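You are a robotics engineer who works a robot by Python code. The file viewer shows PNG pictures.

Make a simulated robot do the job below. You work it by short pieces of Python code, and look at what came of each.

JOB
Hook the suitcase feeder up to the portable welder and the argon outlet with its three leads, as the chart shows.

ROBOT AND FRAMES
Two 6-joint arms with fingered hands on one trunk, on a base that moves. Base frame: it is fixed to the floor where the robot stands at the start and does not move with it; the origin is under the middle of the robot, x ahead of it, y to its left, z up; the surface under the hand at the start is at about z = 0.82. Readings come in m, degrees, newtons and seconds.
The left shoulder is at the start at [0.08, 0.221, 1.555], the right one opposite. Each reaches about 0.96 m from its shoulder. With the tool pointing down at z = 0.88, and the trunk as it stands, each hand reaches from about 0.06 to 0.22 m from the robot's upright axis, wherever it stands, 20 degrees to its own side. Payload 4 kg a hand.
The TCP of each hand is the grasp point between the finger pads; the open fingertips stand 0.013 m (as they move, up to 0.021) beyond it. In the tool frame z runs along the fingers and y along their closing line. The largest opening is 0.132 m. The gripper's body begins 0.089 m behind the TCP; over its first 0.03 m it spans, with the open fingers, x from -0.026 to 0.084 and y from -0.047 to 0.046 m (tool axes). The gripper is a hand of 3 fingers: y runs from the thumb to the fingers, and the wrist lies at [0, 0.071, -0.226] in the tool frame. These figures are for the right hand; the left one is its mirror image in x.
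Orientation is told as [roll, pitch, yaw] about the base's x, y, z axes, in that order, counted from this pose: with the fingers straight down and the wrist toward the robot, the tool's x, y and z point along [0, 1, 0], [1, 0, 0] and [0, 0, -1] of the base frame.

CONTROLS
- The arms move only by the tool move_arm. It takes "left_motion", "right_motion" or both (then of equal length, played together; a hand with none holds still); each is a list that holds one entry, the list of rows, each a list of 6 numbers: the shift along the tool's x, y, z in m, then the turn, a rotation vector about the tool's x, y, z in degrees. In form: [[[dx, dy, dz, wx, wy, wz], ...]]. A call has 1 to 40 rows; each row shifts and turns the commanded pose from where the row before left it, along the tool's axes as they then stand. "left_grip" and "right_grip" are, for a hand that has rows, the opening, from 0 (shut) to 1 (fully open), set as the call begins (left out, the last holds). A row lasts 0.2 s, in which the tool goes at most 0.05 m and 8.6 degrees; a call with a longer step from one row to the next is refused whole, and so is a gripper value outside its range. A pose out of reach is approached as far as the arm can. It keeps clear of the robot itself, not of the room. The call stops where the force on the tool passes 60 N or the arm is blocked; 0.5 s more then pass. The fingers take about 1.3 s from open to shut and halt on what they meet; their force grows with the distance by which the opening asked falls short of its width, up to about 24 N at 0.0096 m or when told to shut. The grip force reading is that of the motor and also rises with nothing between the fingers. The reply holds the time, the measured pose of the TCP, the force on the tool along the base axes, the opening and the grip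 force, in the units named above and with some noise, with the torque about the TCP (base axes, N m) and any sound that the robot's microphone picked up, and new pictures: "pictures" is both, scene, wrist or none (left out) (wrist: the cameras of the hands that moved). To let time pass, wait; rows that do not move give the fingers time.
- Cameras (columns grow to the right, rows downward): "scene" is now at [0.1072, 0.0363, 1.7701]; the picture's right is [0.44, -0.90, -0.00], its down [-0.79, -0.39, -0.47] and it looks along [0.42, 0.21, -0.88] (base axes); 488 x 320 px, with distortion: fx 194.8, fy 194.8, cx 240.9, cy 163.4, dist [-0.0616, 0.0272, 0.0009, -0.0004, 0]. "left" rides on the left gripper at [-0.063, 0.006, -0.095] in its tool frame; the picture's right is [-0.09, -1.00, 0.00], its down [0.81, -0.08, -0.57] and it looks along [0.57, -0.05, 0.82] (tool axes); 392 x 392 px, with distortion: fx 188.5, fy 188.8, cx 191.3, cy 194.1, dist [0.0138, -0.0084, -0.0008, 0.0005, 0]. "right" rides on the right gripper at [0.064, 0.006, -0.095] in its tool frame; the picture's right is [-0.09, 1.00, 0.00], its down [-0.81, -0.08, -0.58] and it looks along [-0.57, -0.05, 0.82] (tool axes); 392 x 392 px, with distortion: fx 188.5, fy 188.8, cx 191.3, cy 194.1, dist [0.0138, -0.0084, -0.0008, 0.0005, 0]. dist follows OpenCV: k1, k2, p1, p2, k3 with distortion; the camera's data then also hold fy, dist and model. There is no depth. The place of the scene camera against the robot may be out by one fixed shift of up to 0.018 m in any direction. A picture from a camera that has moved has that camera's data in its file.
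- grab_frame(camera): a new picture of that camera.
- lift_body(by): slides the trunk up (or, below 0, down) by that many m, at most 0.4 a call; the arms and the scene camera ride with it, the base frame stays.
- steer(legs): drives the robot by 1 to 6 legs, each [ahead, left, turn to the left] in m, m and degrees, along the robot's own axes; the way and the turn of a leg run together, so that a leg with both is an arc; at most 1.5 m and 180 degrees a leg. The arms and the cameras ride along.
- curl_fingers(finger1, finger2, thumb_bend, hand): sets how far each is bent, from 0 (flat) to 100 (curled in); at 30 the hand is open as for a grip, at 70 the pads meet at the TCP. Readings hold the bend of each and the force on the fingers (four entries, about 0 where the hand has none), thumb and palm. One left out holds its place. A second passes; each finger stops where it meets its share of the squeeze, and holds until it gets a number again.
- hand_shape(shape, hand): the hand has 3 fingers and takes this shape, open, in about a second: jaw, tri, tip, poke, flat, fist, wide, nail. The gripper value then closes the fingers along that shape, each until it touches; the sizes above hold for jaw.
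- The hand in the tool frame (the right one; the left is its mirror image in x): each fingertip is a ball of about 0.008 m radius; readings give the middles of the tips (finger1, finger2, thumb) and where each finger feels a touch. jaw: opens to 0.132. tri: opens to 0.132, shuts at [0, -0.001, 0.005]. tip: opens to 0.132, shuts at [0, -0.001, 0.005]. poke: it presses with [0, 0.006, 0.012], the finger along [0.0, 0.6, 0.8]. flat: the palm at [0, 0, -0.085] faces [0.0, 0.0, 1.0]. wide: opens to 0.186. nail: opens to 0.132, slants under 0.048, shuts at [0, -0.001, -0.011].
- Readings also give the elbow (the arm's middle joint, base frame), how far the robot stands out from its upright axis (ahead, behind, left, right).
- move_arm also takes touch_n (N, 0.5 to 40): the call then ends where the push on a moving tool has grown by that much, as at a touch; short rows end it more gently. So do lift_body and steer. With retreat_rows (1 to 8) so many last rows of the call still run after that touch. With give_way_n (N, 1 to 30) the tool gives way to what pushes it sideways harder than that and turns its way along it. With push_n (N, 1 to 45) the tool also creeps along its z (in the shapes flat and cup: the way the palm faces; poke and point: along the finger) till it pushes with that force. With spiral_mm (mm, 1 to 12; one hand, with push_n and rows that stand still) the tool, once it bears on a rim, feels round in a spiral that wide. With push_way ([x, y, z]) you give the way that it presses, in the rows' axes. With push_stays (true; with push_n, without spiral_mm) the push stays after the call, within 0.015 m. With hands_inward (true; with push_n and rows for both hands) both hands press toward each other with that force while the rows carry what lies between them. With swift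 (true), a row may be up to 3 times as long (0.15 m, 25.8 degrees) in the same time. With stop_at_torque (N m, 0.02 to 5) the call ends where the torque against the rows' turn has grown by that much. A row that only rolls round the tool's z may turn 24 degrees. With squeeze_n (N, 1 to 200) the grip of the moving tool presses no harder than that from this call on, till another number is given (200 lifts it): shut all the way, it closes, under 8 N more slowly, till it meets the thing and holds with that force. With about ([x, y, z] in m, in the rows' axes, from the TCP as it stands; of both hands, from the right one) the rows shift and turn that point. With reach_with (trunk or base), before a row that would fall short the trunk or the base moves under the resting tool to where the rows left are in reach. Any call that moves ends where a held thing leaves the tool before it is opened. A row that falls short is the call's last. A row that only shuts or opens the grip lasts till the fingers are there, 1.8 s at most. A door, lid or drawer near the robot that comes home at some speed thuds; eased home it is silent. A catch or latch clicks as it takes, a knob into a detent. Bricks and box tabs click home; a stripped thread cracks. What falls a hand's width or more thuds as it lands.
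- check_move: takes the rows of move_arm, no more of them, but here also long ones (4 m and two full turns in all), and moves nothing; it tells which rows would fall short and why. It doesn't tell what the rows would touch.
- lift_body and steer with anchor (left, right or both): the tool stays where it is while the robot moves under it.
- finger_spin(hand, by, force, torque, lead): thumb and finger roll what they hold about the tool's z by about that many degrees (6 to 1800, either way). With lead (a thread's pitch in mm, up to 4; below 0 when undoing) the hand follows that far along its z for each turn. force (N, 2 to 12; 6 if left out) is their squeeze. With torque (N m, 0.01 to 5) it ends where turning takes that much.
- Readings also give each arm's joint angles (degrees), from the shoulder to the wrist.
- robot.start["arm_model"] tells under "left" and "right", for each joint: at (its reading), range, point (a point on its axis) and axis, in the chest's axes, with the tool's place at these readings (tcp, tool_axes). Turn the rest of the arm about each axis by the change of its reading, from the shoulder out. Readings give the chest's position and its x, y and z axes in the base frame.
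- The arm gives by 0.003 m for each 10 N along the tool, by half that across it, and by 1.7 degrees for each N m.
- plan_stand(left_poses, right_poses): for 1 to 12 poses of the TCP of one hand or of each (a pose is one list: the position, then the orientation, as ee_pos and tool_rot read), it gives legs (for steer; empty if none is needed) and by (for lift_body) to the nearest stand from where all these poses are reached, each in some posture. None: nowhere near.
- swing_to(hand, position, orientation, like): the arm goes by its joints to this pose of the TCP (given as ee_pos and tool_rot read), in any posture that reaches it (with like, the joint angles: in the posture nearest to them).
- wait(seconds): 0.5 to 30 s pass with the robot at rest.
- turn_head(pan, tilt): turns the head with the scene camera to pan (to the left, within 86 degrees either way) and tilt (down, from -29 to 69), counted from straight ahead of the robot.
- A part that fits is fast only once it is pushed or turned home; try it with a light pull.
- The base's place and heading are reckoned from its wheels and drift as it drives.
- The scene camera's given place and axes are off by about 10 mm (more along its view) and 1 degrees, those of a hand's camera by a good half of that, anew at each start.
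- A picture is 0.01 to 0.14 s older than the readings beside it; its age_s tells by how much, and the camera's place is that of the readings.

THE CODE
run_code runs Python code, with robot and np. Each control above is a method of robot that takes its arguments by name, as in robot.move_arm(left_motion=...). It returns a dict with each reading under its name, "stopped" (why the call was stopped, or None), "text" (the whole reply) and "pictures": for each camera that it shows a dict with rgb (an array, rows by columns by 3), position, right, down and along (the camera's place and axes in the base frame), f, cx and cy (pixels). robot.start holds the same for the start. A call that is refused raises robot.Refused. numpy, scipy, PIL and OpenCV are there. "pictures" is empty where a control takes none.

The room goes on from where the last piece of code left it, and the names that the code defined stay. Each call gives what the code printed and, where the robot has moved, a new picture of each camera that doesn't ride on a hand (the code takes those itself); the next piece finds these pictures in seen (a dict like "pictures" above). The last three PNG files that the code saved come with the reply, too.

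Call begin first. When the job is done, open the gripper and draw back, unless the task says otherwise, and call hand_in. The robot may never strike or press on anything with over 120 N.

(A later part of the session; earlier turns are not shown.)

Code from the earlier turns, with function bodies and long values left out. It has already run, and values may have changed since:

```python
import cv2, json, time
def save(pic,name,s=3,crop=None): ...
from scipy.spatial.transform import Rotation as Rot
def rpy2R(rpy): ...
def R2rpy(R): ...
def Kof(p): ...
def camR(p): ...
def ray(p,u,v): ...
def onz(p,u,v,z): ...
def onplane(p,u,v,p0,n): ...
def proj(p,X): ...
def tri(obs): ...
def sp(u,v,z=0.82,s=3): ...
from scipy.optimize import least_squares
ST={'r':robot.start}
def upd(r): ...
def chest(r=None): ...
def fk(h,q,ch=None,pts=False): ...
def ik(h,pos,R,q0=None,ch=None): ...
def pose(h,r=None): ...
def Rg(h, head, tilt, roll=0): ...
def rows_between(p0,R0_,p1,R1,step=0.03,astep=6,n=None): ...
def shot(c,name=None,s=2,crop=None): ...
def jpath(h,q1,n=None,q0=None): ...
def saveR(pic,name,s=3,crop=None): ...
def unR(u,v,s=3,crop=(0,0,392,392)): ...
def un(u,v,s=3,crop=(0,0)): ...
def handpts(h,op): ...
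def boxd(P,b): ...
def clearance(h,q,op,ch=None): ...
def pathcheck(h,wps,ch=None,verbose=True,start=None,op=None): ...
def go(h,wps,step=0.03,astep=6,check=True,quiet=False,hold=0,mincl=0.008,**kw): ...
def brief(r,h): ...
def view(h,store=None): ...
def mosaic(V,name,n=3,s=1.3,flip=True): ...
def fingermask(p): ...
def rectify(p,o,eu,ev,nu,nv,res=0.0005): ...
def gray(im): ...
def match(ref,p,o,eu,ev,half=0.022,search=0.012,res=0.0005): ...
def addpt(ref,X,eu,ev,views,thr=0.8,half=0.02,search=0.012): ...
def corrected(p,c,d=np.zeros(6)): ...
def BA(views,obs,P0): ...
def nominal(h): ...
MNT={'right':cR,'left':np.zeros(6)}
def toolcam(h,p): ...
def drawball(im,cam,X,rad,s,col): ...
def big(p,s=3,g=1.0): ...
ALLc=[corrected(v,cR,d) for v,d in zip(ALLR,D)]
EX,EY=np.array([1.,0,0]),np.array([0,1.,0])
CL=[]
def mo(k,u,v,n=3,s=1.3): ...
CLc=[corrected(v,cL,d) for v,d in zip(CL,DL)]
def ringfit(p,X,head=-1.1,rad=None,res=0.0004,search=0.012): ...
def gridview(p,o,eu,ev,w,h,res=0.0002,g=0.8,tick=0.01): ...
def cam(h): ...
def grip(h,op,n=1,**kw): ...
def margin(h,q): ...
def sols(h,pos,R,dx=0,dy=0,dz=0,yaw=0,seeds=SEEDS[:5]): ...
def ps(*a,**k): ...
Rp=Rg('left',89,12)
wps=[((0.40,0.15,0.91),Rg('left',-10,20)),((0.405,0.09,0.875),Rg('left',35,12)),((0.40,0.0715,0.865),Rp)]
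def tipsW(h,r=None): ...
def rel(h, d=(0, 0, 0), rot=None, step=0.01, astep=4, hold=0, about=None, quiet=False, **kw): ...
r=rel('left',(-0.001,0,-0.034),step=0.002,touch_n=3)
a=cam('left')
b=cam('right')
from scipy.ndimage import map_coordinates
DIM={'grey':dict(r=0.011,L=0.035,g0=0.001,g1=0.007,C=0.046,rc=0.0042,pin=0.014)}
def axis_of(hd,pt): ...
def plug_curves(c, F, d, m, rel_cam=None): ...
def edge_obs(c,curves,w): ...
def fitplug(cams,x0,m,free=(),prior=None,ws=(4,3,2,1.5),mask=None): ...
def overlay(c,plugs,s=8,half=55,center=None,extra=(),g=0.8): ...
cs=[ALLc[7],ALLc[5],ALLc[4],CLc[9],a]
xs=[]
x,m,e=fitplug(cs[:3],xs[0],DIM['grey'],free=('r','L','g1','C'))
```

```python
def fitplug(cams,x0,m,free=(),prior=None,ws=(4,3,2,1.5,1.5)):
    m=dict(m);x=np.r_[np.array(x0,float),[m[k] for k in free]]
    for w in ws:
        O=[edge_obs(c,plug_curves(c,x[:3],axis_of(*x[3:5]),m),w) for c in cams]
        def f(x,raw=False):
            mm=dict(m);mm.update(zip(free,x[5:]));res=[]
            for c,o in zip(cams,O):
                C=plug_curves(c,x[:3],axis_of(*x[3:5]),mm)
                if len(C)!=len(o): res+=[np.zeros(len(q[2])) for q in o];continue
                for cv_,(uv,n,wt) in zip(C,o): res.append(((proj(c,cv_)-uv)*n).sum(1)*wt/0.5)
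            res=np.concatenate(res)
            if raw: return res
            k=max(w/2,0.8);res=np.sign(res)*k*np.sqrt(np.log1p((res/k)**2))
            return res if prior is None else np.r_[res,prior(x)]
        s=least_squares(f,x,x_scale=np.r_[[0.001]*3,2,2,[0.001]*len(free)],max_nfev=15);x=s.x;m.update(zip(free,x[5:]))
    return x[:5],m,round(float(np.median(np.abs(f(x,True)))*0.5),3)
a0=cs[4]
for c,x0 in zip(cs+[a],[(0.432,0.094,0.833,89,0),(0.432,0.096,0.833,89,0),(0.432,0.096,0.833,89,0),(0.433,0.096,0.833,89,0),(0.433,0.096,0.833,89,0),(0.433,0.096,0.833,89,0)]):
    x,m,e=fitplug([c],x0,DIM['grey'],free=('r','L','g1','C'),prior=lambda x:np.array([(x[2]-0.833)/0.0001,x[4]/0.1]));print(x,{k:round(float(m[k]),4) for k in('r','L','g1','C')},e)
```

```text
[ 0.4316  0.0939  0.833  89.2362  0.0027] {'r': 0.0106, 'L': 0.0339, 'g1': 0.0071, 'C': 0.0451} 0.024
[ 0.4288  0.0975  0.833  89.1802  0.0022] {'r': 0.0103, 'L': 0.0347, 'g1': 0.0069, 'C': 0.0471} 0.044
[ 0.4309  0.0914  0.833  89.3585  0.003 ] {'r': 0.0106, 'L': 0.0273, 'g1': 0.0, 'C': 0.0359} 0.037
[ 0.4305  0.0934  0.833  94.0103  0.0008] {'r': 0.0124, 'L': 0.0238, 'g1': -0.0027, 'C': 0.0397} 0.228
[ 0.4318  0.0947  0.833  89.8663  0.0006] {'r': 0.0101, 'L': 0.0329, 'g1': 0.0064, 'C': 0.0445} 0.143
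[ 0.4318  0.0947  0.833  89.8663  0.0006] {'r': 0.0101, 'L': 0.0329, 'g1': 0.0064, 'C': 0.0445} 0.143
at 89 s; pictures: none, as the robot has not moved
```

```python
DIM['grey']=dict(r=0.0105,L=0.034,g0=0.001,g1=0.0068,C=0.0455,rc=0.0042,pin=0.014)
r=rel('left',(0,0.002,0.001),quiet=True)
r=grip('left',0.07,3);r=rel('left',(0.004,0,0),grip=0.05/0.132,step=0.001,quiet=True);r=rel('left',(0.004,0,0),grip=0.034/0.132,step=0.001)
print(tipsW('left'))
a=cam('left');b=cam('right');saveR(a,'b.png',3)
flat=lambda x:np.array([(x[2]-0.8328)/0.0002,x[4]/0.2])
x,m,e=fitplug([a],(0.415,0.095,0.833,89,0),DIM['grey'],prior=flat,ws=(8,6,4,3,2,1.5));print(x,e)
save(overlay(a,[(x,m)]),'a.png',1)
```

```text
left t 94.7 pos [0.4063, 0.075, 0.8384] rot [12.3, 0.3, -0.8] F [0.0, 0.3, 0.3] T [-0.01, 0.03, 0.02] op 0.0334 gf 0.1 ff [0.0, 0.0, 0.1, 0.0, 0.0, 0.0] q [-26, 17, 0, 48, 8, -106, 29]  
[[0.431  0.0637 0.8296]
 [0.4317 0.0866 0.8362]
 [0.3797 0.0762 0.8346]]
[ 0.4083  0.0961  0.8327 96.3264  0.042 ] 0.246
at 96 s; pictures: scene, b.png, a.png
```

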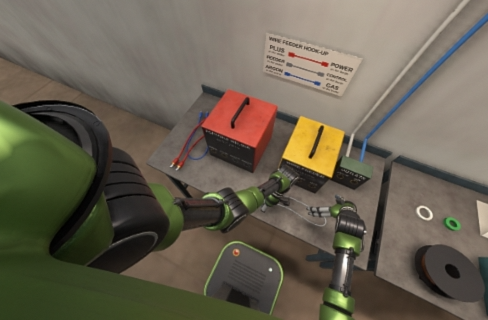

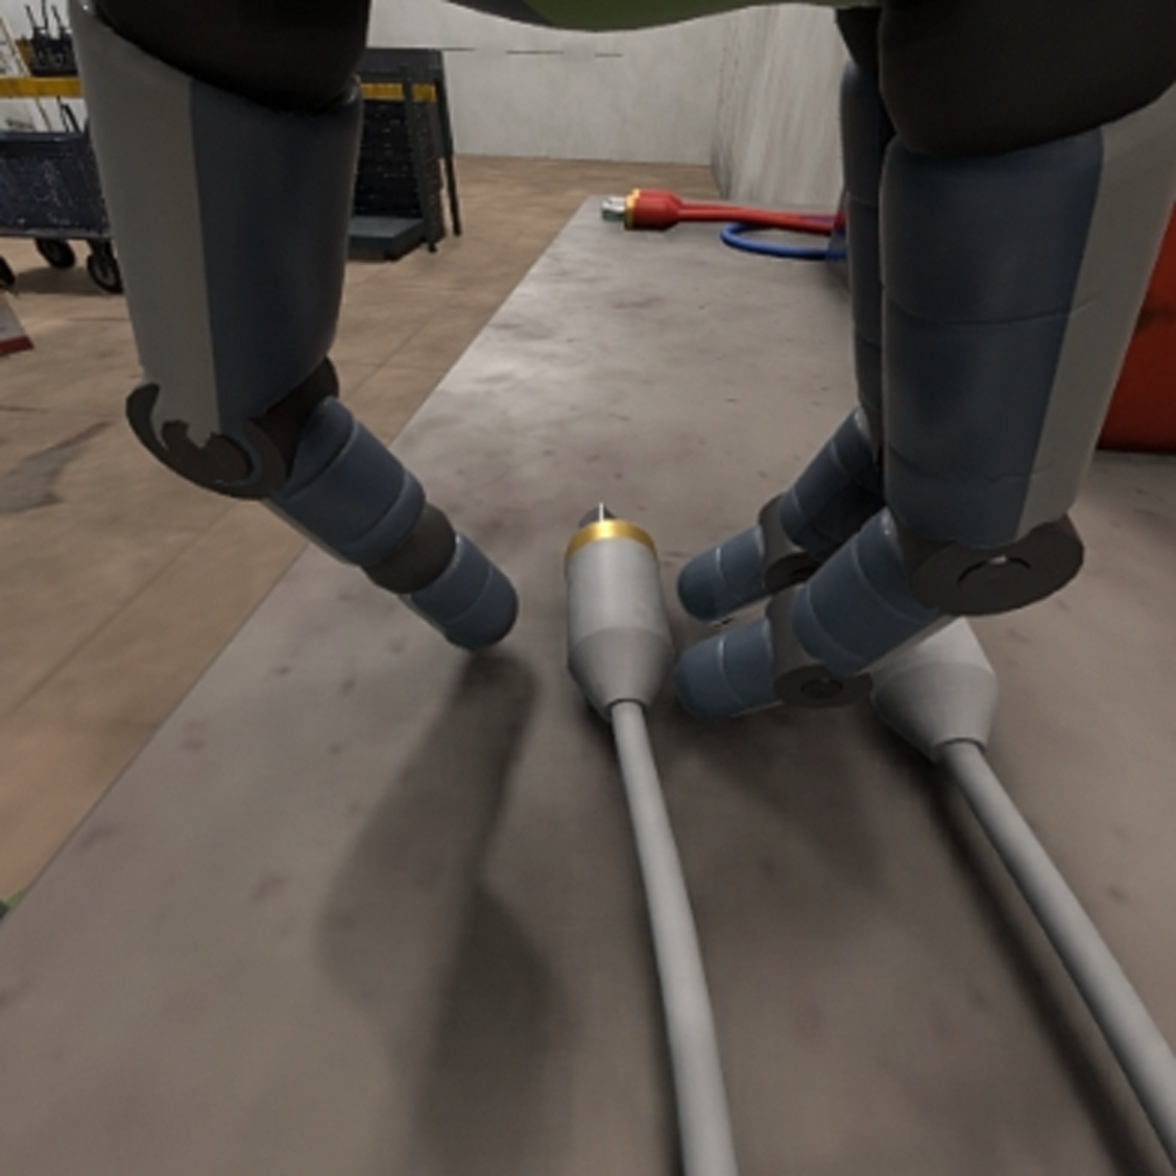

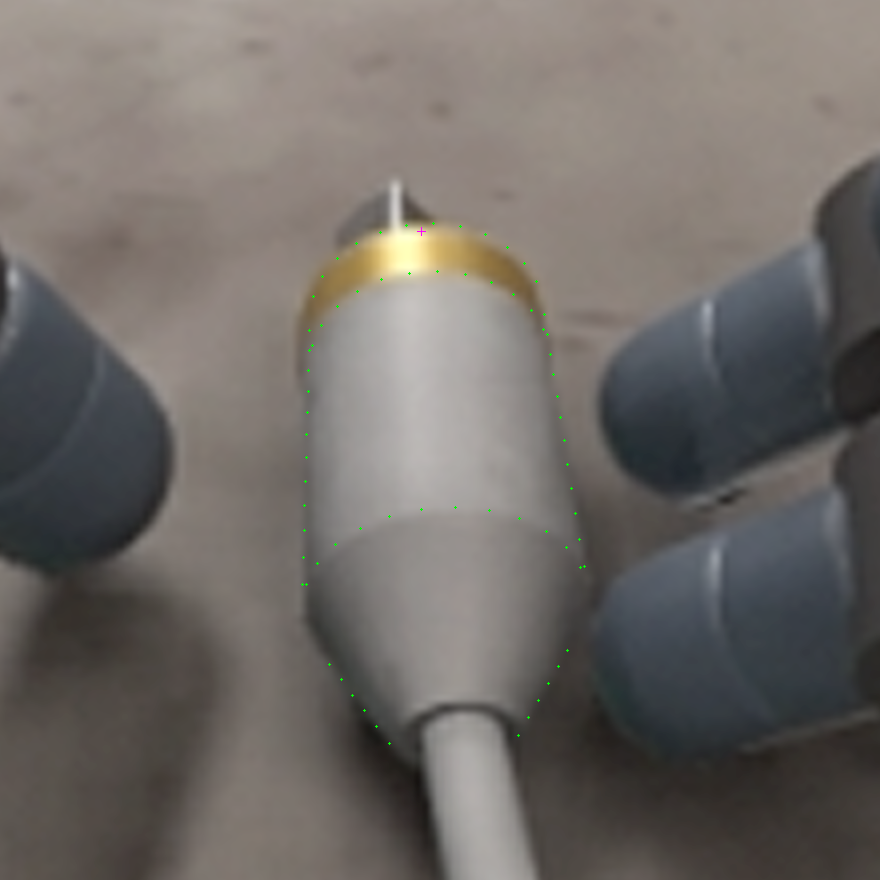

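```python
im=big(a,8,0.8)
for X in np.array(ST['r']['left_fingertips']):
    drawball(im,toolcam('left',a),X,0.008,8,(0,255,0))
for X in tipsW('left'): drawball(im,a,X,0.008,8,(255,255,0))
save(im[::-1,::-1][1250:2050,1050:2150],'a.png',1.3)
print([((v['position']-v['tcp'])@v['Rt']).round(4) for v in CL]);print(np.mean([(camR(v).T@v['Rt']) for v in CL],0));print(nominal('left')[1].T)
```

```text
[array([-0.0636,  0.0075, -0.0942]), array([-0.0624,  0.0072, -0.0946]), array([-0.0632,  0.0068, -0.0949]), array([-0.0645,  0.0067, -0.0943]), array([-0.0639,  0.0066, -0.0942]), array([-0.0636,  0.0078, -0.0951]), array([-0.0649,  0.007 , -0.0947]), array([-0.0633,  0.0076, -0.0935]), array([-0.0633,  0.009 , -0.0943]), array([-0.0616,  0.0077, -0.0954])]
[[-0.0924 -0.9957  0.0004]
 [ 0.8149 -0.0759 -0.5746]
 [ 0.5722 -0.0527  0.8184]]
[[-0.0929 -0.9957 -0.0001]
 [ 0.8145 -0.076  -0.5751]
 [ 0.5726 -0.0535  0.8181]]
at 96 s; pictures: a.png
```

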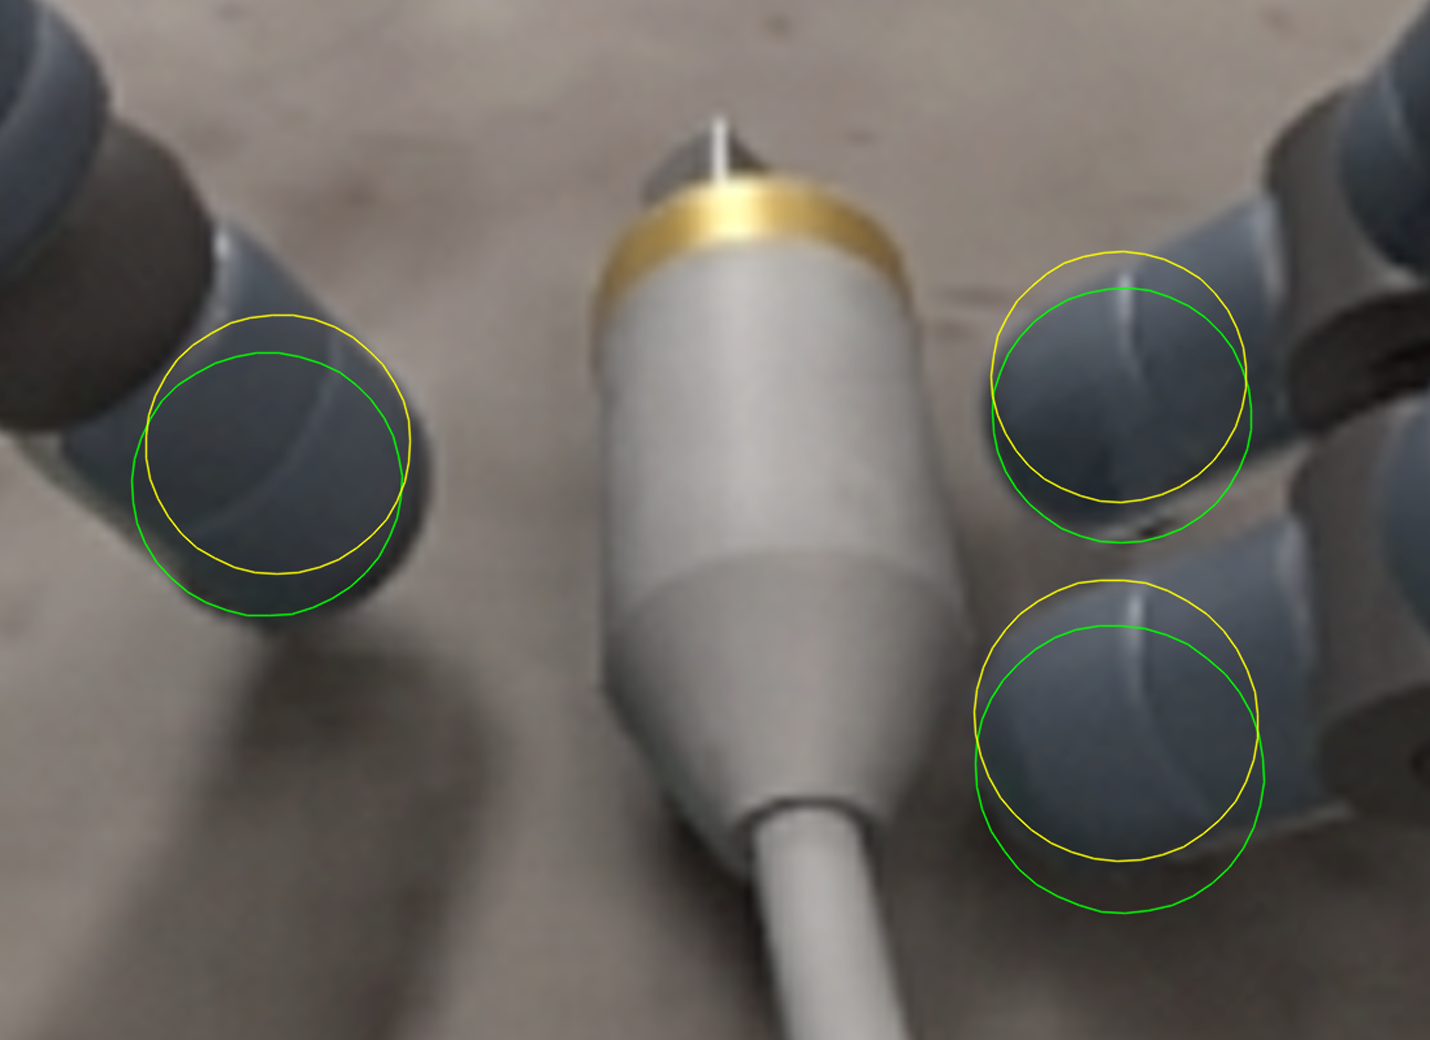

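```python
r=rel('left',(0.002,0.003,0.001),quiet=True)
r=rel('left',(0,0,-0.006),step=0.001,touch_n=2);print(tipsW('left'))
r=grip('left',0.0,5,squeeze_n=200);brief(r,'left');print(r['left_fingertips'],tipsW('left'))
def tcam(h):
    v=view(h);return toolcam(h,v),corrected(v,MNT[h])
at,a=tcam('left');saveR(a,'b.png',3)
x,m,e=fitplug([a],(0.409,0.096,0.833,90,0),DIM['grey'],ws=(8,6,4,3,2,1.5));print(x,e)
save(overlay(a,[(x,m)]),'a.png',1)
```

```text
left t 98.0 pos [0.4107, 0.0777, 0.8379] rot [12.3, 0.3, -0.8] F [0.7, -0.4, 0.8] T [0.0, 0.02, 0.02] op 0.0338 gf 0.0 ff [0.1, 0.0, 0.1, 0.0, 0.0, 0.0] q [-26, 18, 0, 47, 8, -106, 29] STOP stopped in row 6 (left hand): the force on the tool changed by as much as was asked; the commanded pose now lies on the row's line, as far along as the tool got
   >> stopped in row 6 (left hand): the force on the tool changed by as much as was asked; the commanded pose now lies on the row's line, as far along as the tool got
[[0.435  0.0668 0.8304]
 [0.4361 0.0893 0.8357]
 [0.3841 0.0789 0.8341]]
left t 99.9 pos [0.4107, 0.0778, 0.8379] rot [12.3, 0.3, -0.8] F [-0.3, -0.6, 0.0] T [0.0, -0.01, 0.01] op 0.018 gf 24.0 ff [11.0, 10.7, 0.0, 0.1, 21.3, 0.0] q [-26, 18, 0, 47, 8, -106, 29]  
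[[-0.0121, 0.0178, 0.005], [0.0125, 0.0136, 0.0052], [0.0004, -0.0161, 0.0034]] [[0.4283 0.0668 0.8303]
 [0.4245 0.0909 0.8354]
 [0.3946 0.0791 0.8347]]
[ 0.4072  0.0994  0.8312 96.2535 -1.0959] 0.213
at 100 s; pictures: scene, b.png, a.png
```

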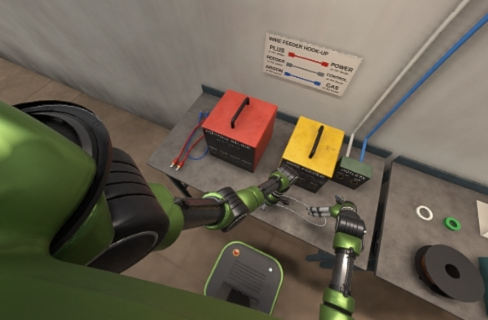

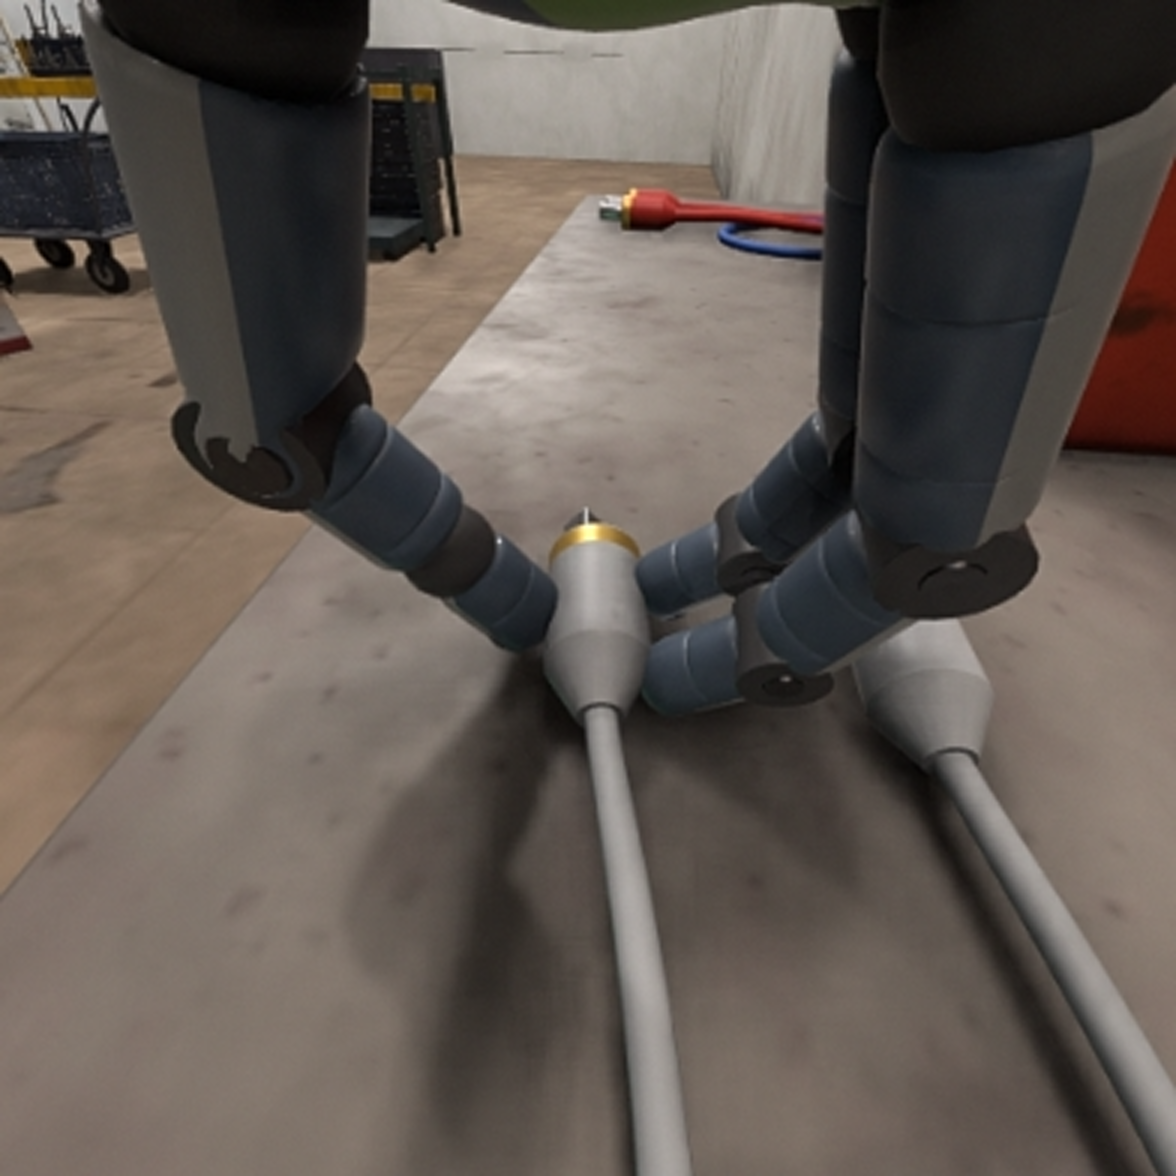

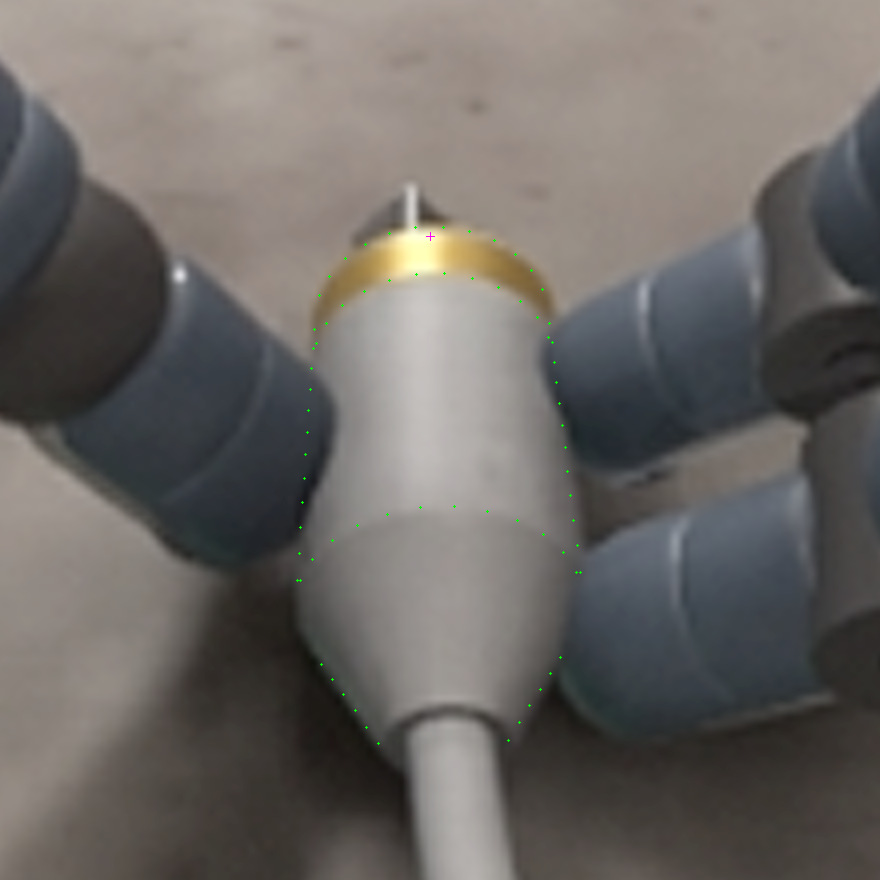

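```python
xt0,m,e=fitplug([at],(0.02,0,0.009,0,0),DIM['grey'],ws=(1,)) if False else (None,None,None)
def w2t(x,c):  # world plug pose -> (F,d) in the camera frame
    R=camR(c);return (x[:3]-c['position'])@R,axis_of(*x[3:5])@R
def t2w(Fd,c):
    R=camR(c);F=c['position']+R@Fd[0];d=R@Fd[1];return np.r_[F,np.degrees(np.arctan2(d[1],d[0])),np.degrees(np.arcsin(d[2]))]
INH={'left':w2t(x,a)}
r=rel('left',(0,0,0.02),step=0.005)
r=go('left',[((0.42,0.12,0.88),Rg('left',40,12)),((0.44,0.20,0.90),Rg('left',-8,12))],step=0.015,astep=4)
at,a=tcam('left');saveR(a,'b.png',3)
x,m,e=fitplug([a],t2w(INH['left'],a),DIM['grey']);print(x,e,t2w(INH['left'],a))
save(overlay(a,[(x,m)]),'a.png',1)
b=cam('right');saveR(b,'c.png',3)
```

```text
left t 101.8 pos [0.4097, 0.0763, 0.859] rot [12.2, 0.2, -0.8] F [0.4, 1.1, -0.7] T [0.02, -0.02, 0.0] op 0.018 gf 24.0 ff [11.1, 10.7, 0.0, 0.0, 21.3, 0.1] q [-26, 15, 0, 55, 8, -111, 29]  
left t 107.4 pos [0.44, 0.2027, 0.8994] rot [11.8, 0.1, -98.3] F [0.0, -0.5, -0.2] T [0.01, -0.03, 0.04] op 0.0177 gf 24.1 ff [10.8, 10.2, 0.0, 0.1, 20.5, 0.0] q [-15, -9, 0, 90, -42, -79, -71]  
[ 0.4661  0.1994  0.8908  1.1505 -1.6115] 0.236 [ 0.4636  0.1991  0.8926 -1.0251 -1.3181]
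at 109 s; pictures: scene, b.png, a.png, c.png
```

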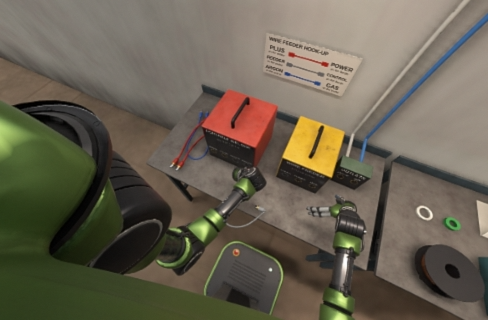

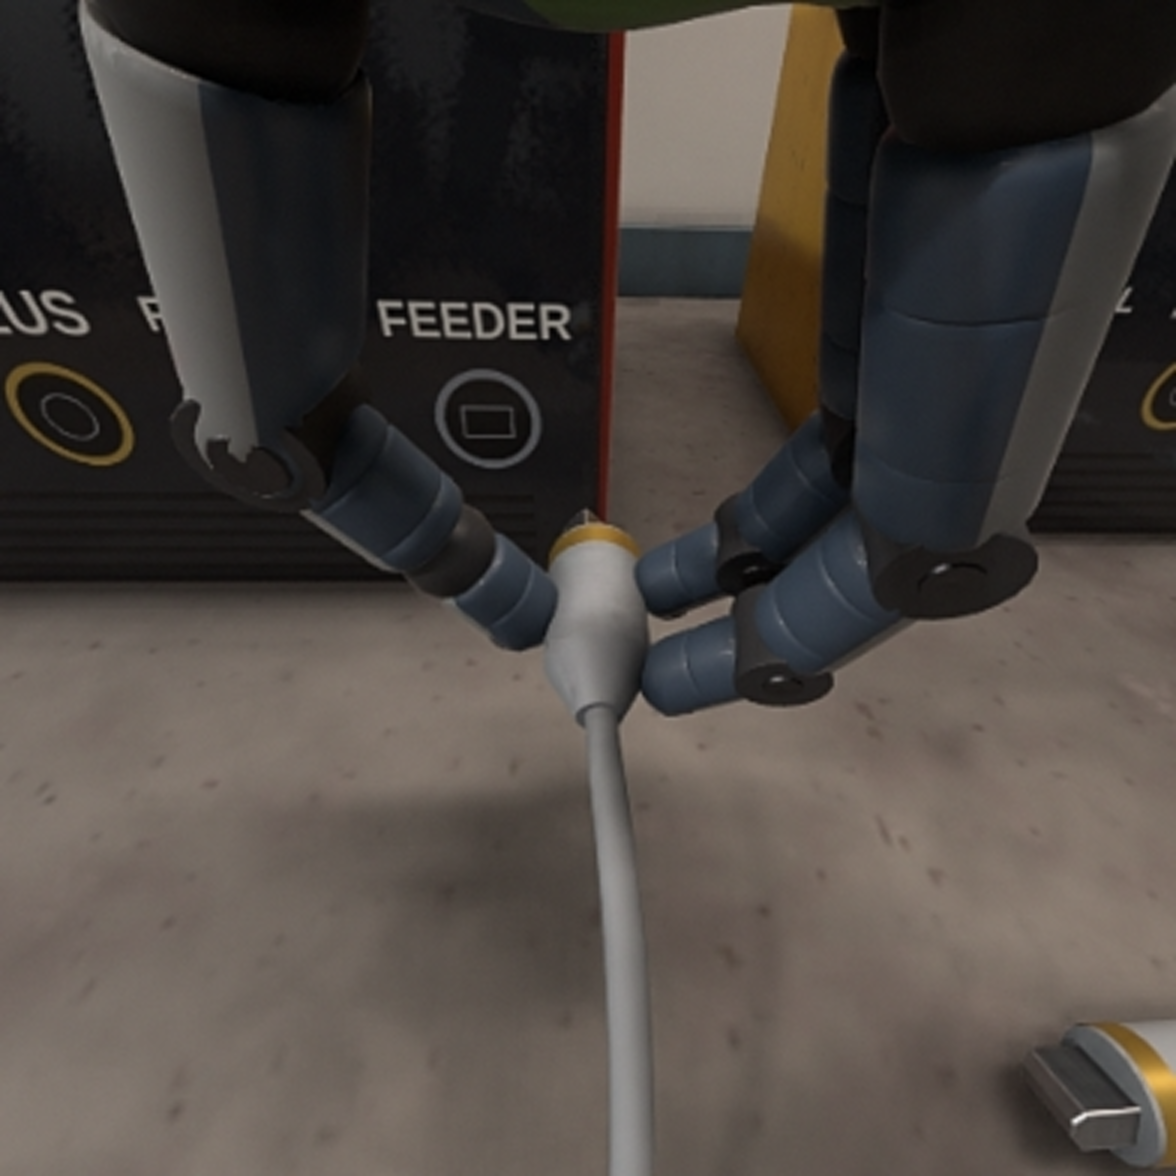

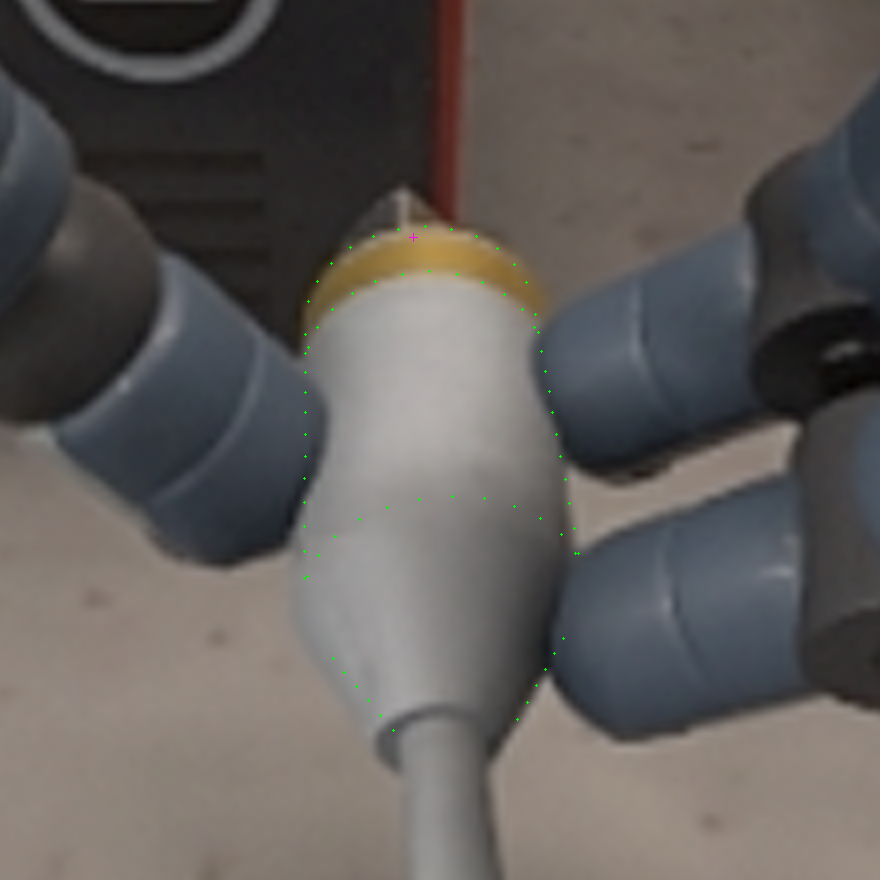

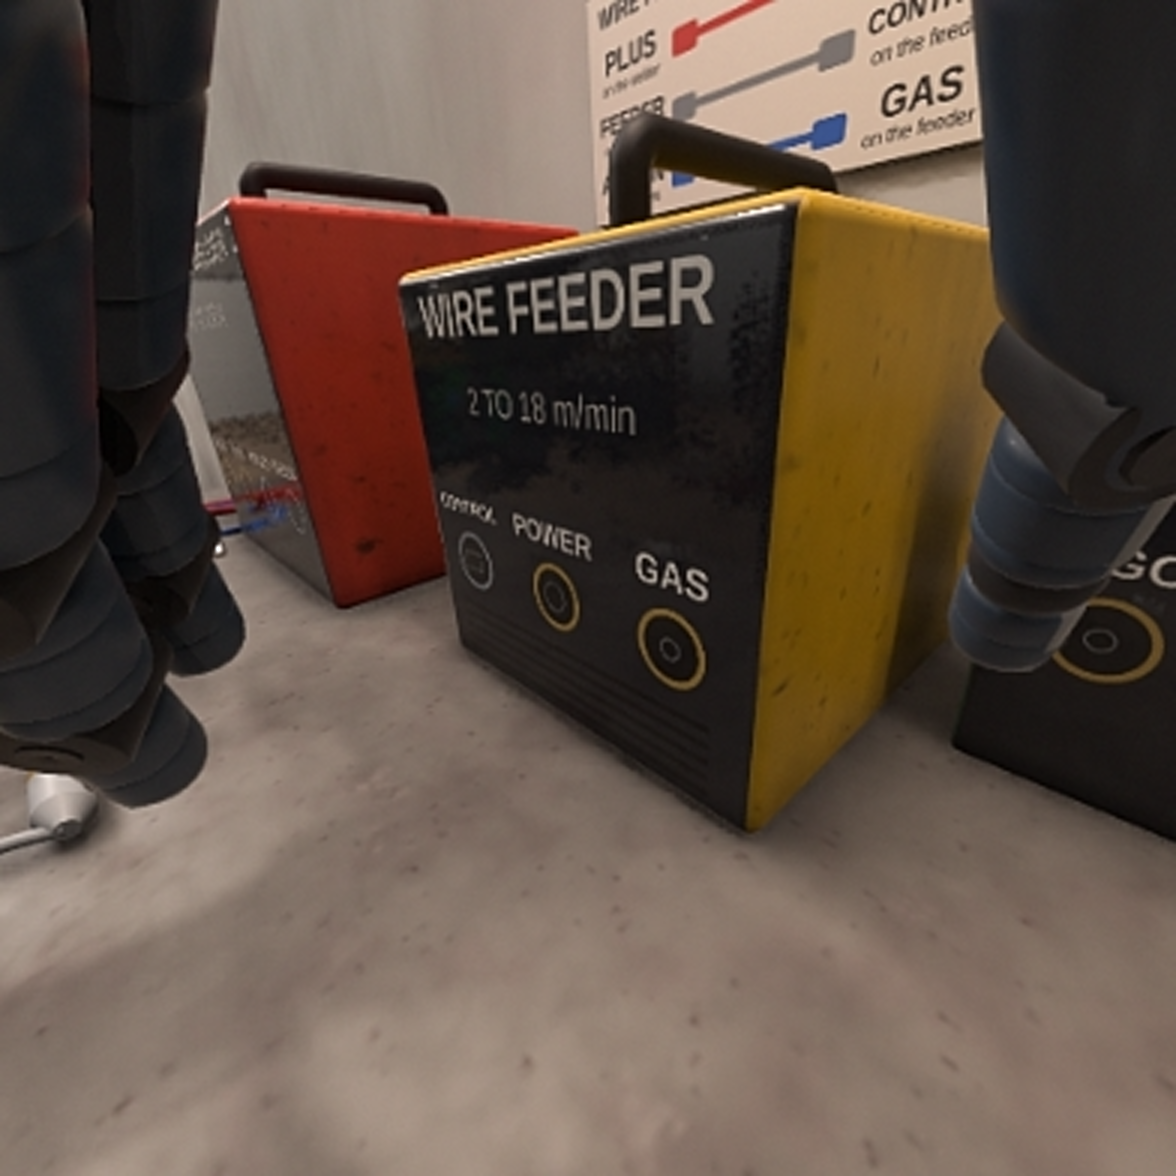

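```python
S=shot('scene');save(S,'a.png',8,(180,150,340,270))
for n,uv in dict(p=(260,208)).items(): print(onz(S,*uv,0.83))
print(onz(a,*unR(1100,1090),0.833),onz(a,*unR(1060,1110),0.833),onz(a,*unR(1130,1080),0.833))
```

```text
[0.3811 0.0649 0.83  ]
[0.3703 0.1013 0.833 ] [0.3678 0.1113 0.833 ] [0.3714 0.0941 0.833 ]
at 109 s; pictures: a.png
```

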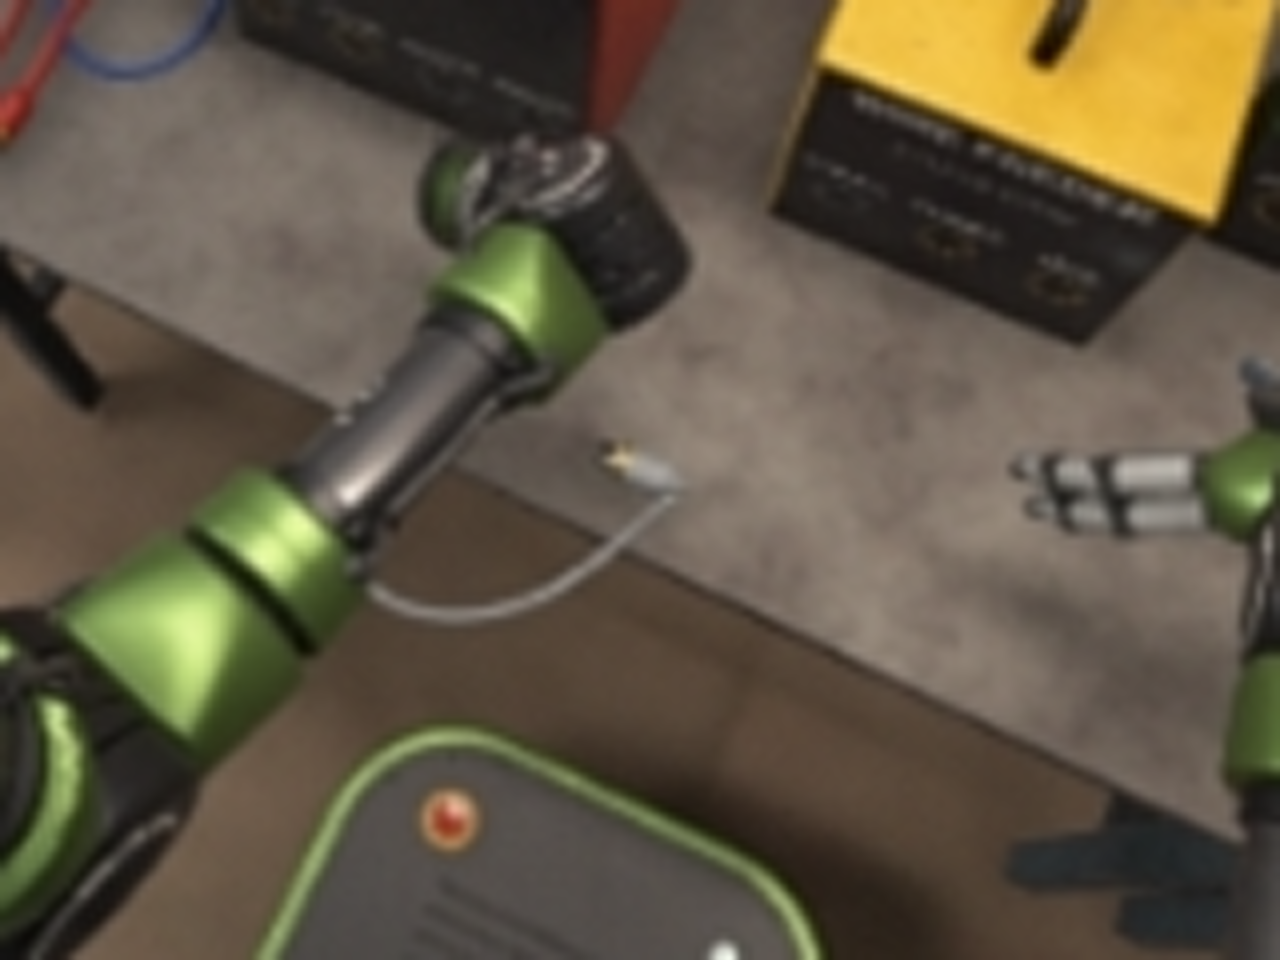

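```python
def armpts(h,q,op=0.05):
    p,R,J=fk(h,q,None,True)
    A=[(J[3]+(J[5]-J[3])*t,0.05) for t in np.linspace(0,1,8)]+[(J[6],0.045),(p-R[:,2]*0.12,0.05),(p-R[:,2]*0.05,0.05),(p,0.025),(p+R@np.array([0.064*(1 if h=='right' else -1),0,-0.1]),0.03)]
    return A
def armgap(ql=None,qr=None):
    ql=ST['r']['left_joint angles'] if ql is None else ql;qr=ST['r']['right_joint angles'] if qr is None else qr
    return min(np.linalg.norm(a-b)-ra-rb for a,ra in armpts('left',ql) for b,rb in armpts('right',qr))
wps=[((0.43,-0.08,0.92),Rg('right',60,20)),((0.375,0.045,0.875),Rg('right',85,15))]
pathcheck('right',wps,op=0.07);print(armgap(qr=ST['end'][2]))
r=go('right',wps,grip=0.07/0.132)
b=cam('right');saveR(b,'c.png',3)
```

```text
wp [ 0.43 -0.08  0.92] [ -24.  -15.    0.   98.  -29.  -47. -106.] err 0.0000 margin 44.2 {'feeder': 0.046}
  wp [0.375 0.045 0.875] [ -44.   -8.    0.   85.  -31.  -44. -109.] err 0.0000 margin 44.2 {'feeder': 0.046, 'table': 0.035}
0.0647518917859635
right t 111.2 pos [0.3766, 0.0454, 0.8759] rot [-15.0, 0.3, 175.0] F [0.6, 0.1, -0.5] T [-0.01, 0.0, -0.01] op 0.0701 gf 0.1 ff [0.0, 0.0, 0.0, 0.0, 0.0, 0.0] q [-45, -9, 0, 85, -32, -44, -108]
at 112 s; pictures: scene, c.png
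```

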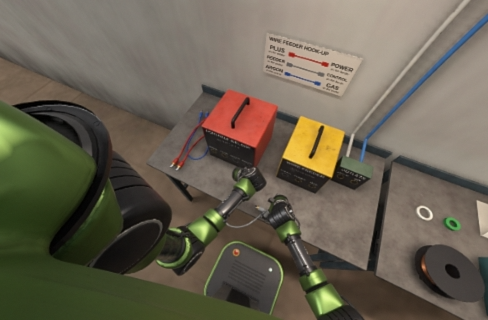

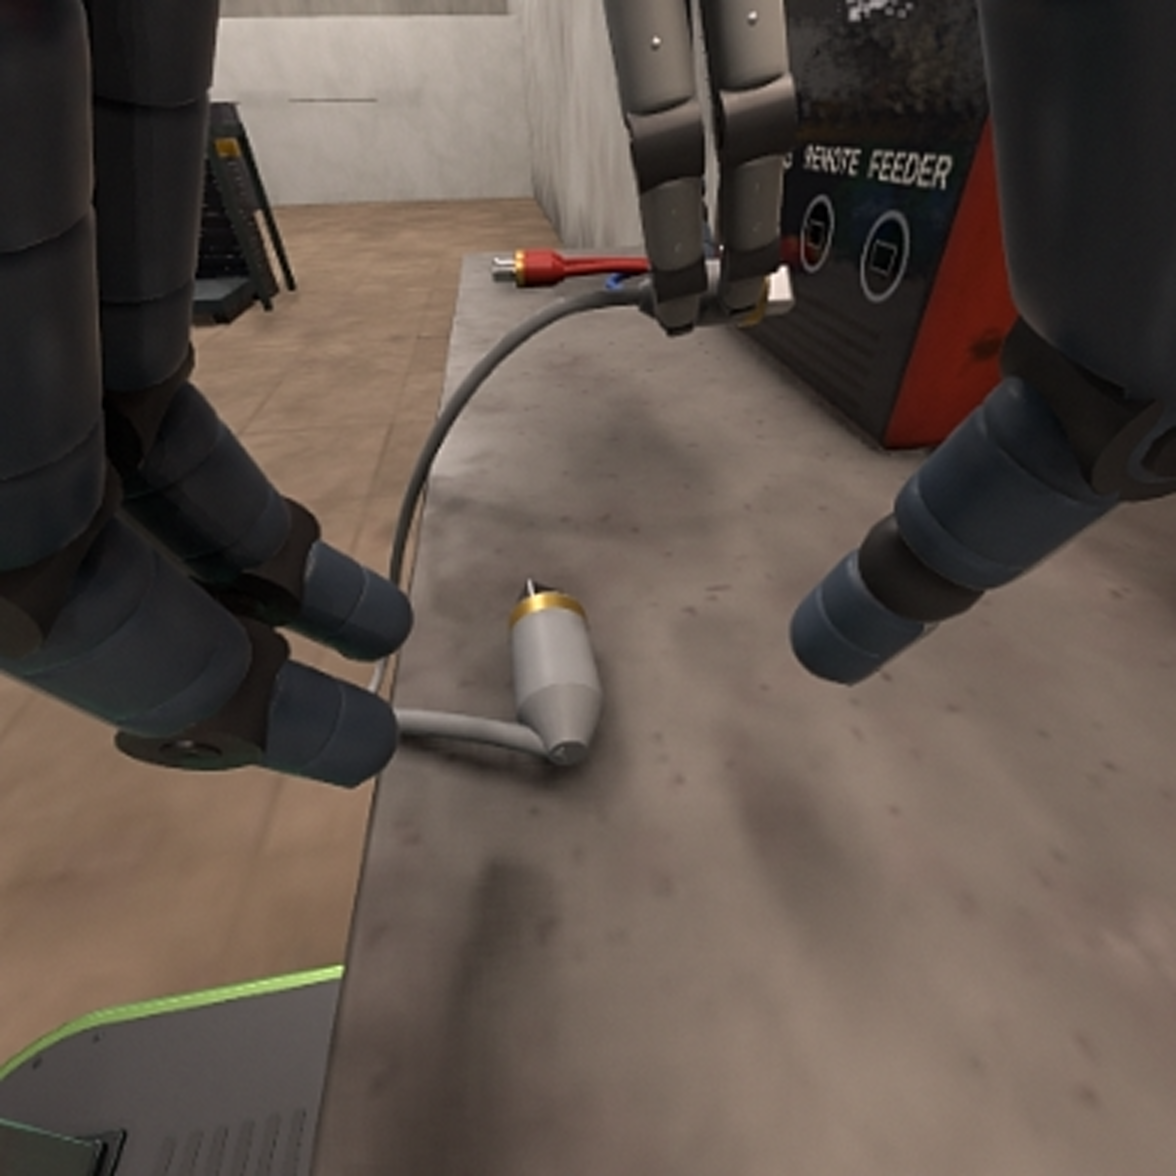

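```python
TZ=0.822
def guess(c,uvF,uvB,m,z=None):
    z=TZ+m['r'] if z is None else z
    F=onz(c,*uvF,z);B=onz(c,*uvB,z);d=F-B;return np.r_[F,np.degrees(np.arctan2(d[1],d[0])),0]
def flatp(m): return lambda x:np.array([(x[2]-TZ-m['r'])/0.0007,x[4]/0.3])
x0=guess(b,unR(546,622),unR(568,752),DIM['grey']);print(x0)
x,m,e=fitplug([b],x0,DIM['grey'],prior=flatp(DIM['grey']));print(x,e);save(overlay(b,[(x,m)]),'a.png',1)
def grasp_pose(h,x,back,tilt,dz=0.0,roll=0):
    R=Rg(h,x[3],tilt,roll);d=axis_of(x[3],0);mid=np.array(x[:3])-back*d+[0,0,dz]
    return mid-0.0047*R[:,2],R
pg,Rr=grasp_pose('right',x,0.0205,12,0.012)
pathcheck('right',[(pg,Rr)],op=0.045);print(armgap(qr=ST['end'][2]))
r=go('right',[(pg+[0,0,0.012],Rr),(pg,Rr)],grip=0.045/0.132,step=0.01,mincl=0)
bt,b=tcam('right');x,m,e=fitplug([b],x,DIM['grey'],prior=flatp(DIM['grey']));print(x,e)
im=big(b,8,0.8)
for X in np.array(ST['r']['right_fingertips']): drawball(im,bt,X,0.008,8,(0,255,0))
save(im[::-1,::-1][1250:2250,950:2350],'b.png',1)
```

```text
[ 0.3655  0.0946  0.8325 90.6429  0.    ]
[ 0.3658  0.0959  0.8322 90.1031  0.085 ] 0.246
  wp [0.3658 0.0745 0.8488] [ -49.   -3.    0.   76.  -34.  -42. -107.] err 0.0000 margin 58.1 {'table': 0.01}
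0.04353473709619324
right t 113.4 pos [0.3641, 0.0746, 0.846] rot [-11.9, -0.2, 179.9] F [-0.7, 0.6, 0.1] T [-0.04, 0.03, -0.01] op 0.0444 gf 0.2 ff [0.0, 0.0, 0.0, 0.1, 0.1, 0.0] q [-49, -4, 0, 76, -35, -42, -106]  
[ 0.3668  0.0968  0.8315 91.08    0.0745] 0.237
at 114 s; pictures: scene, a.png, b.png
```

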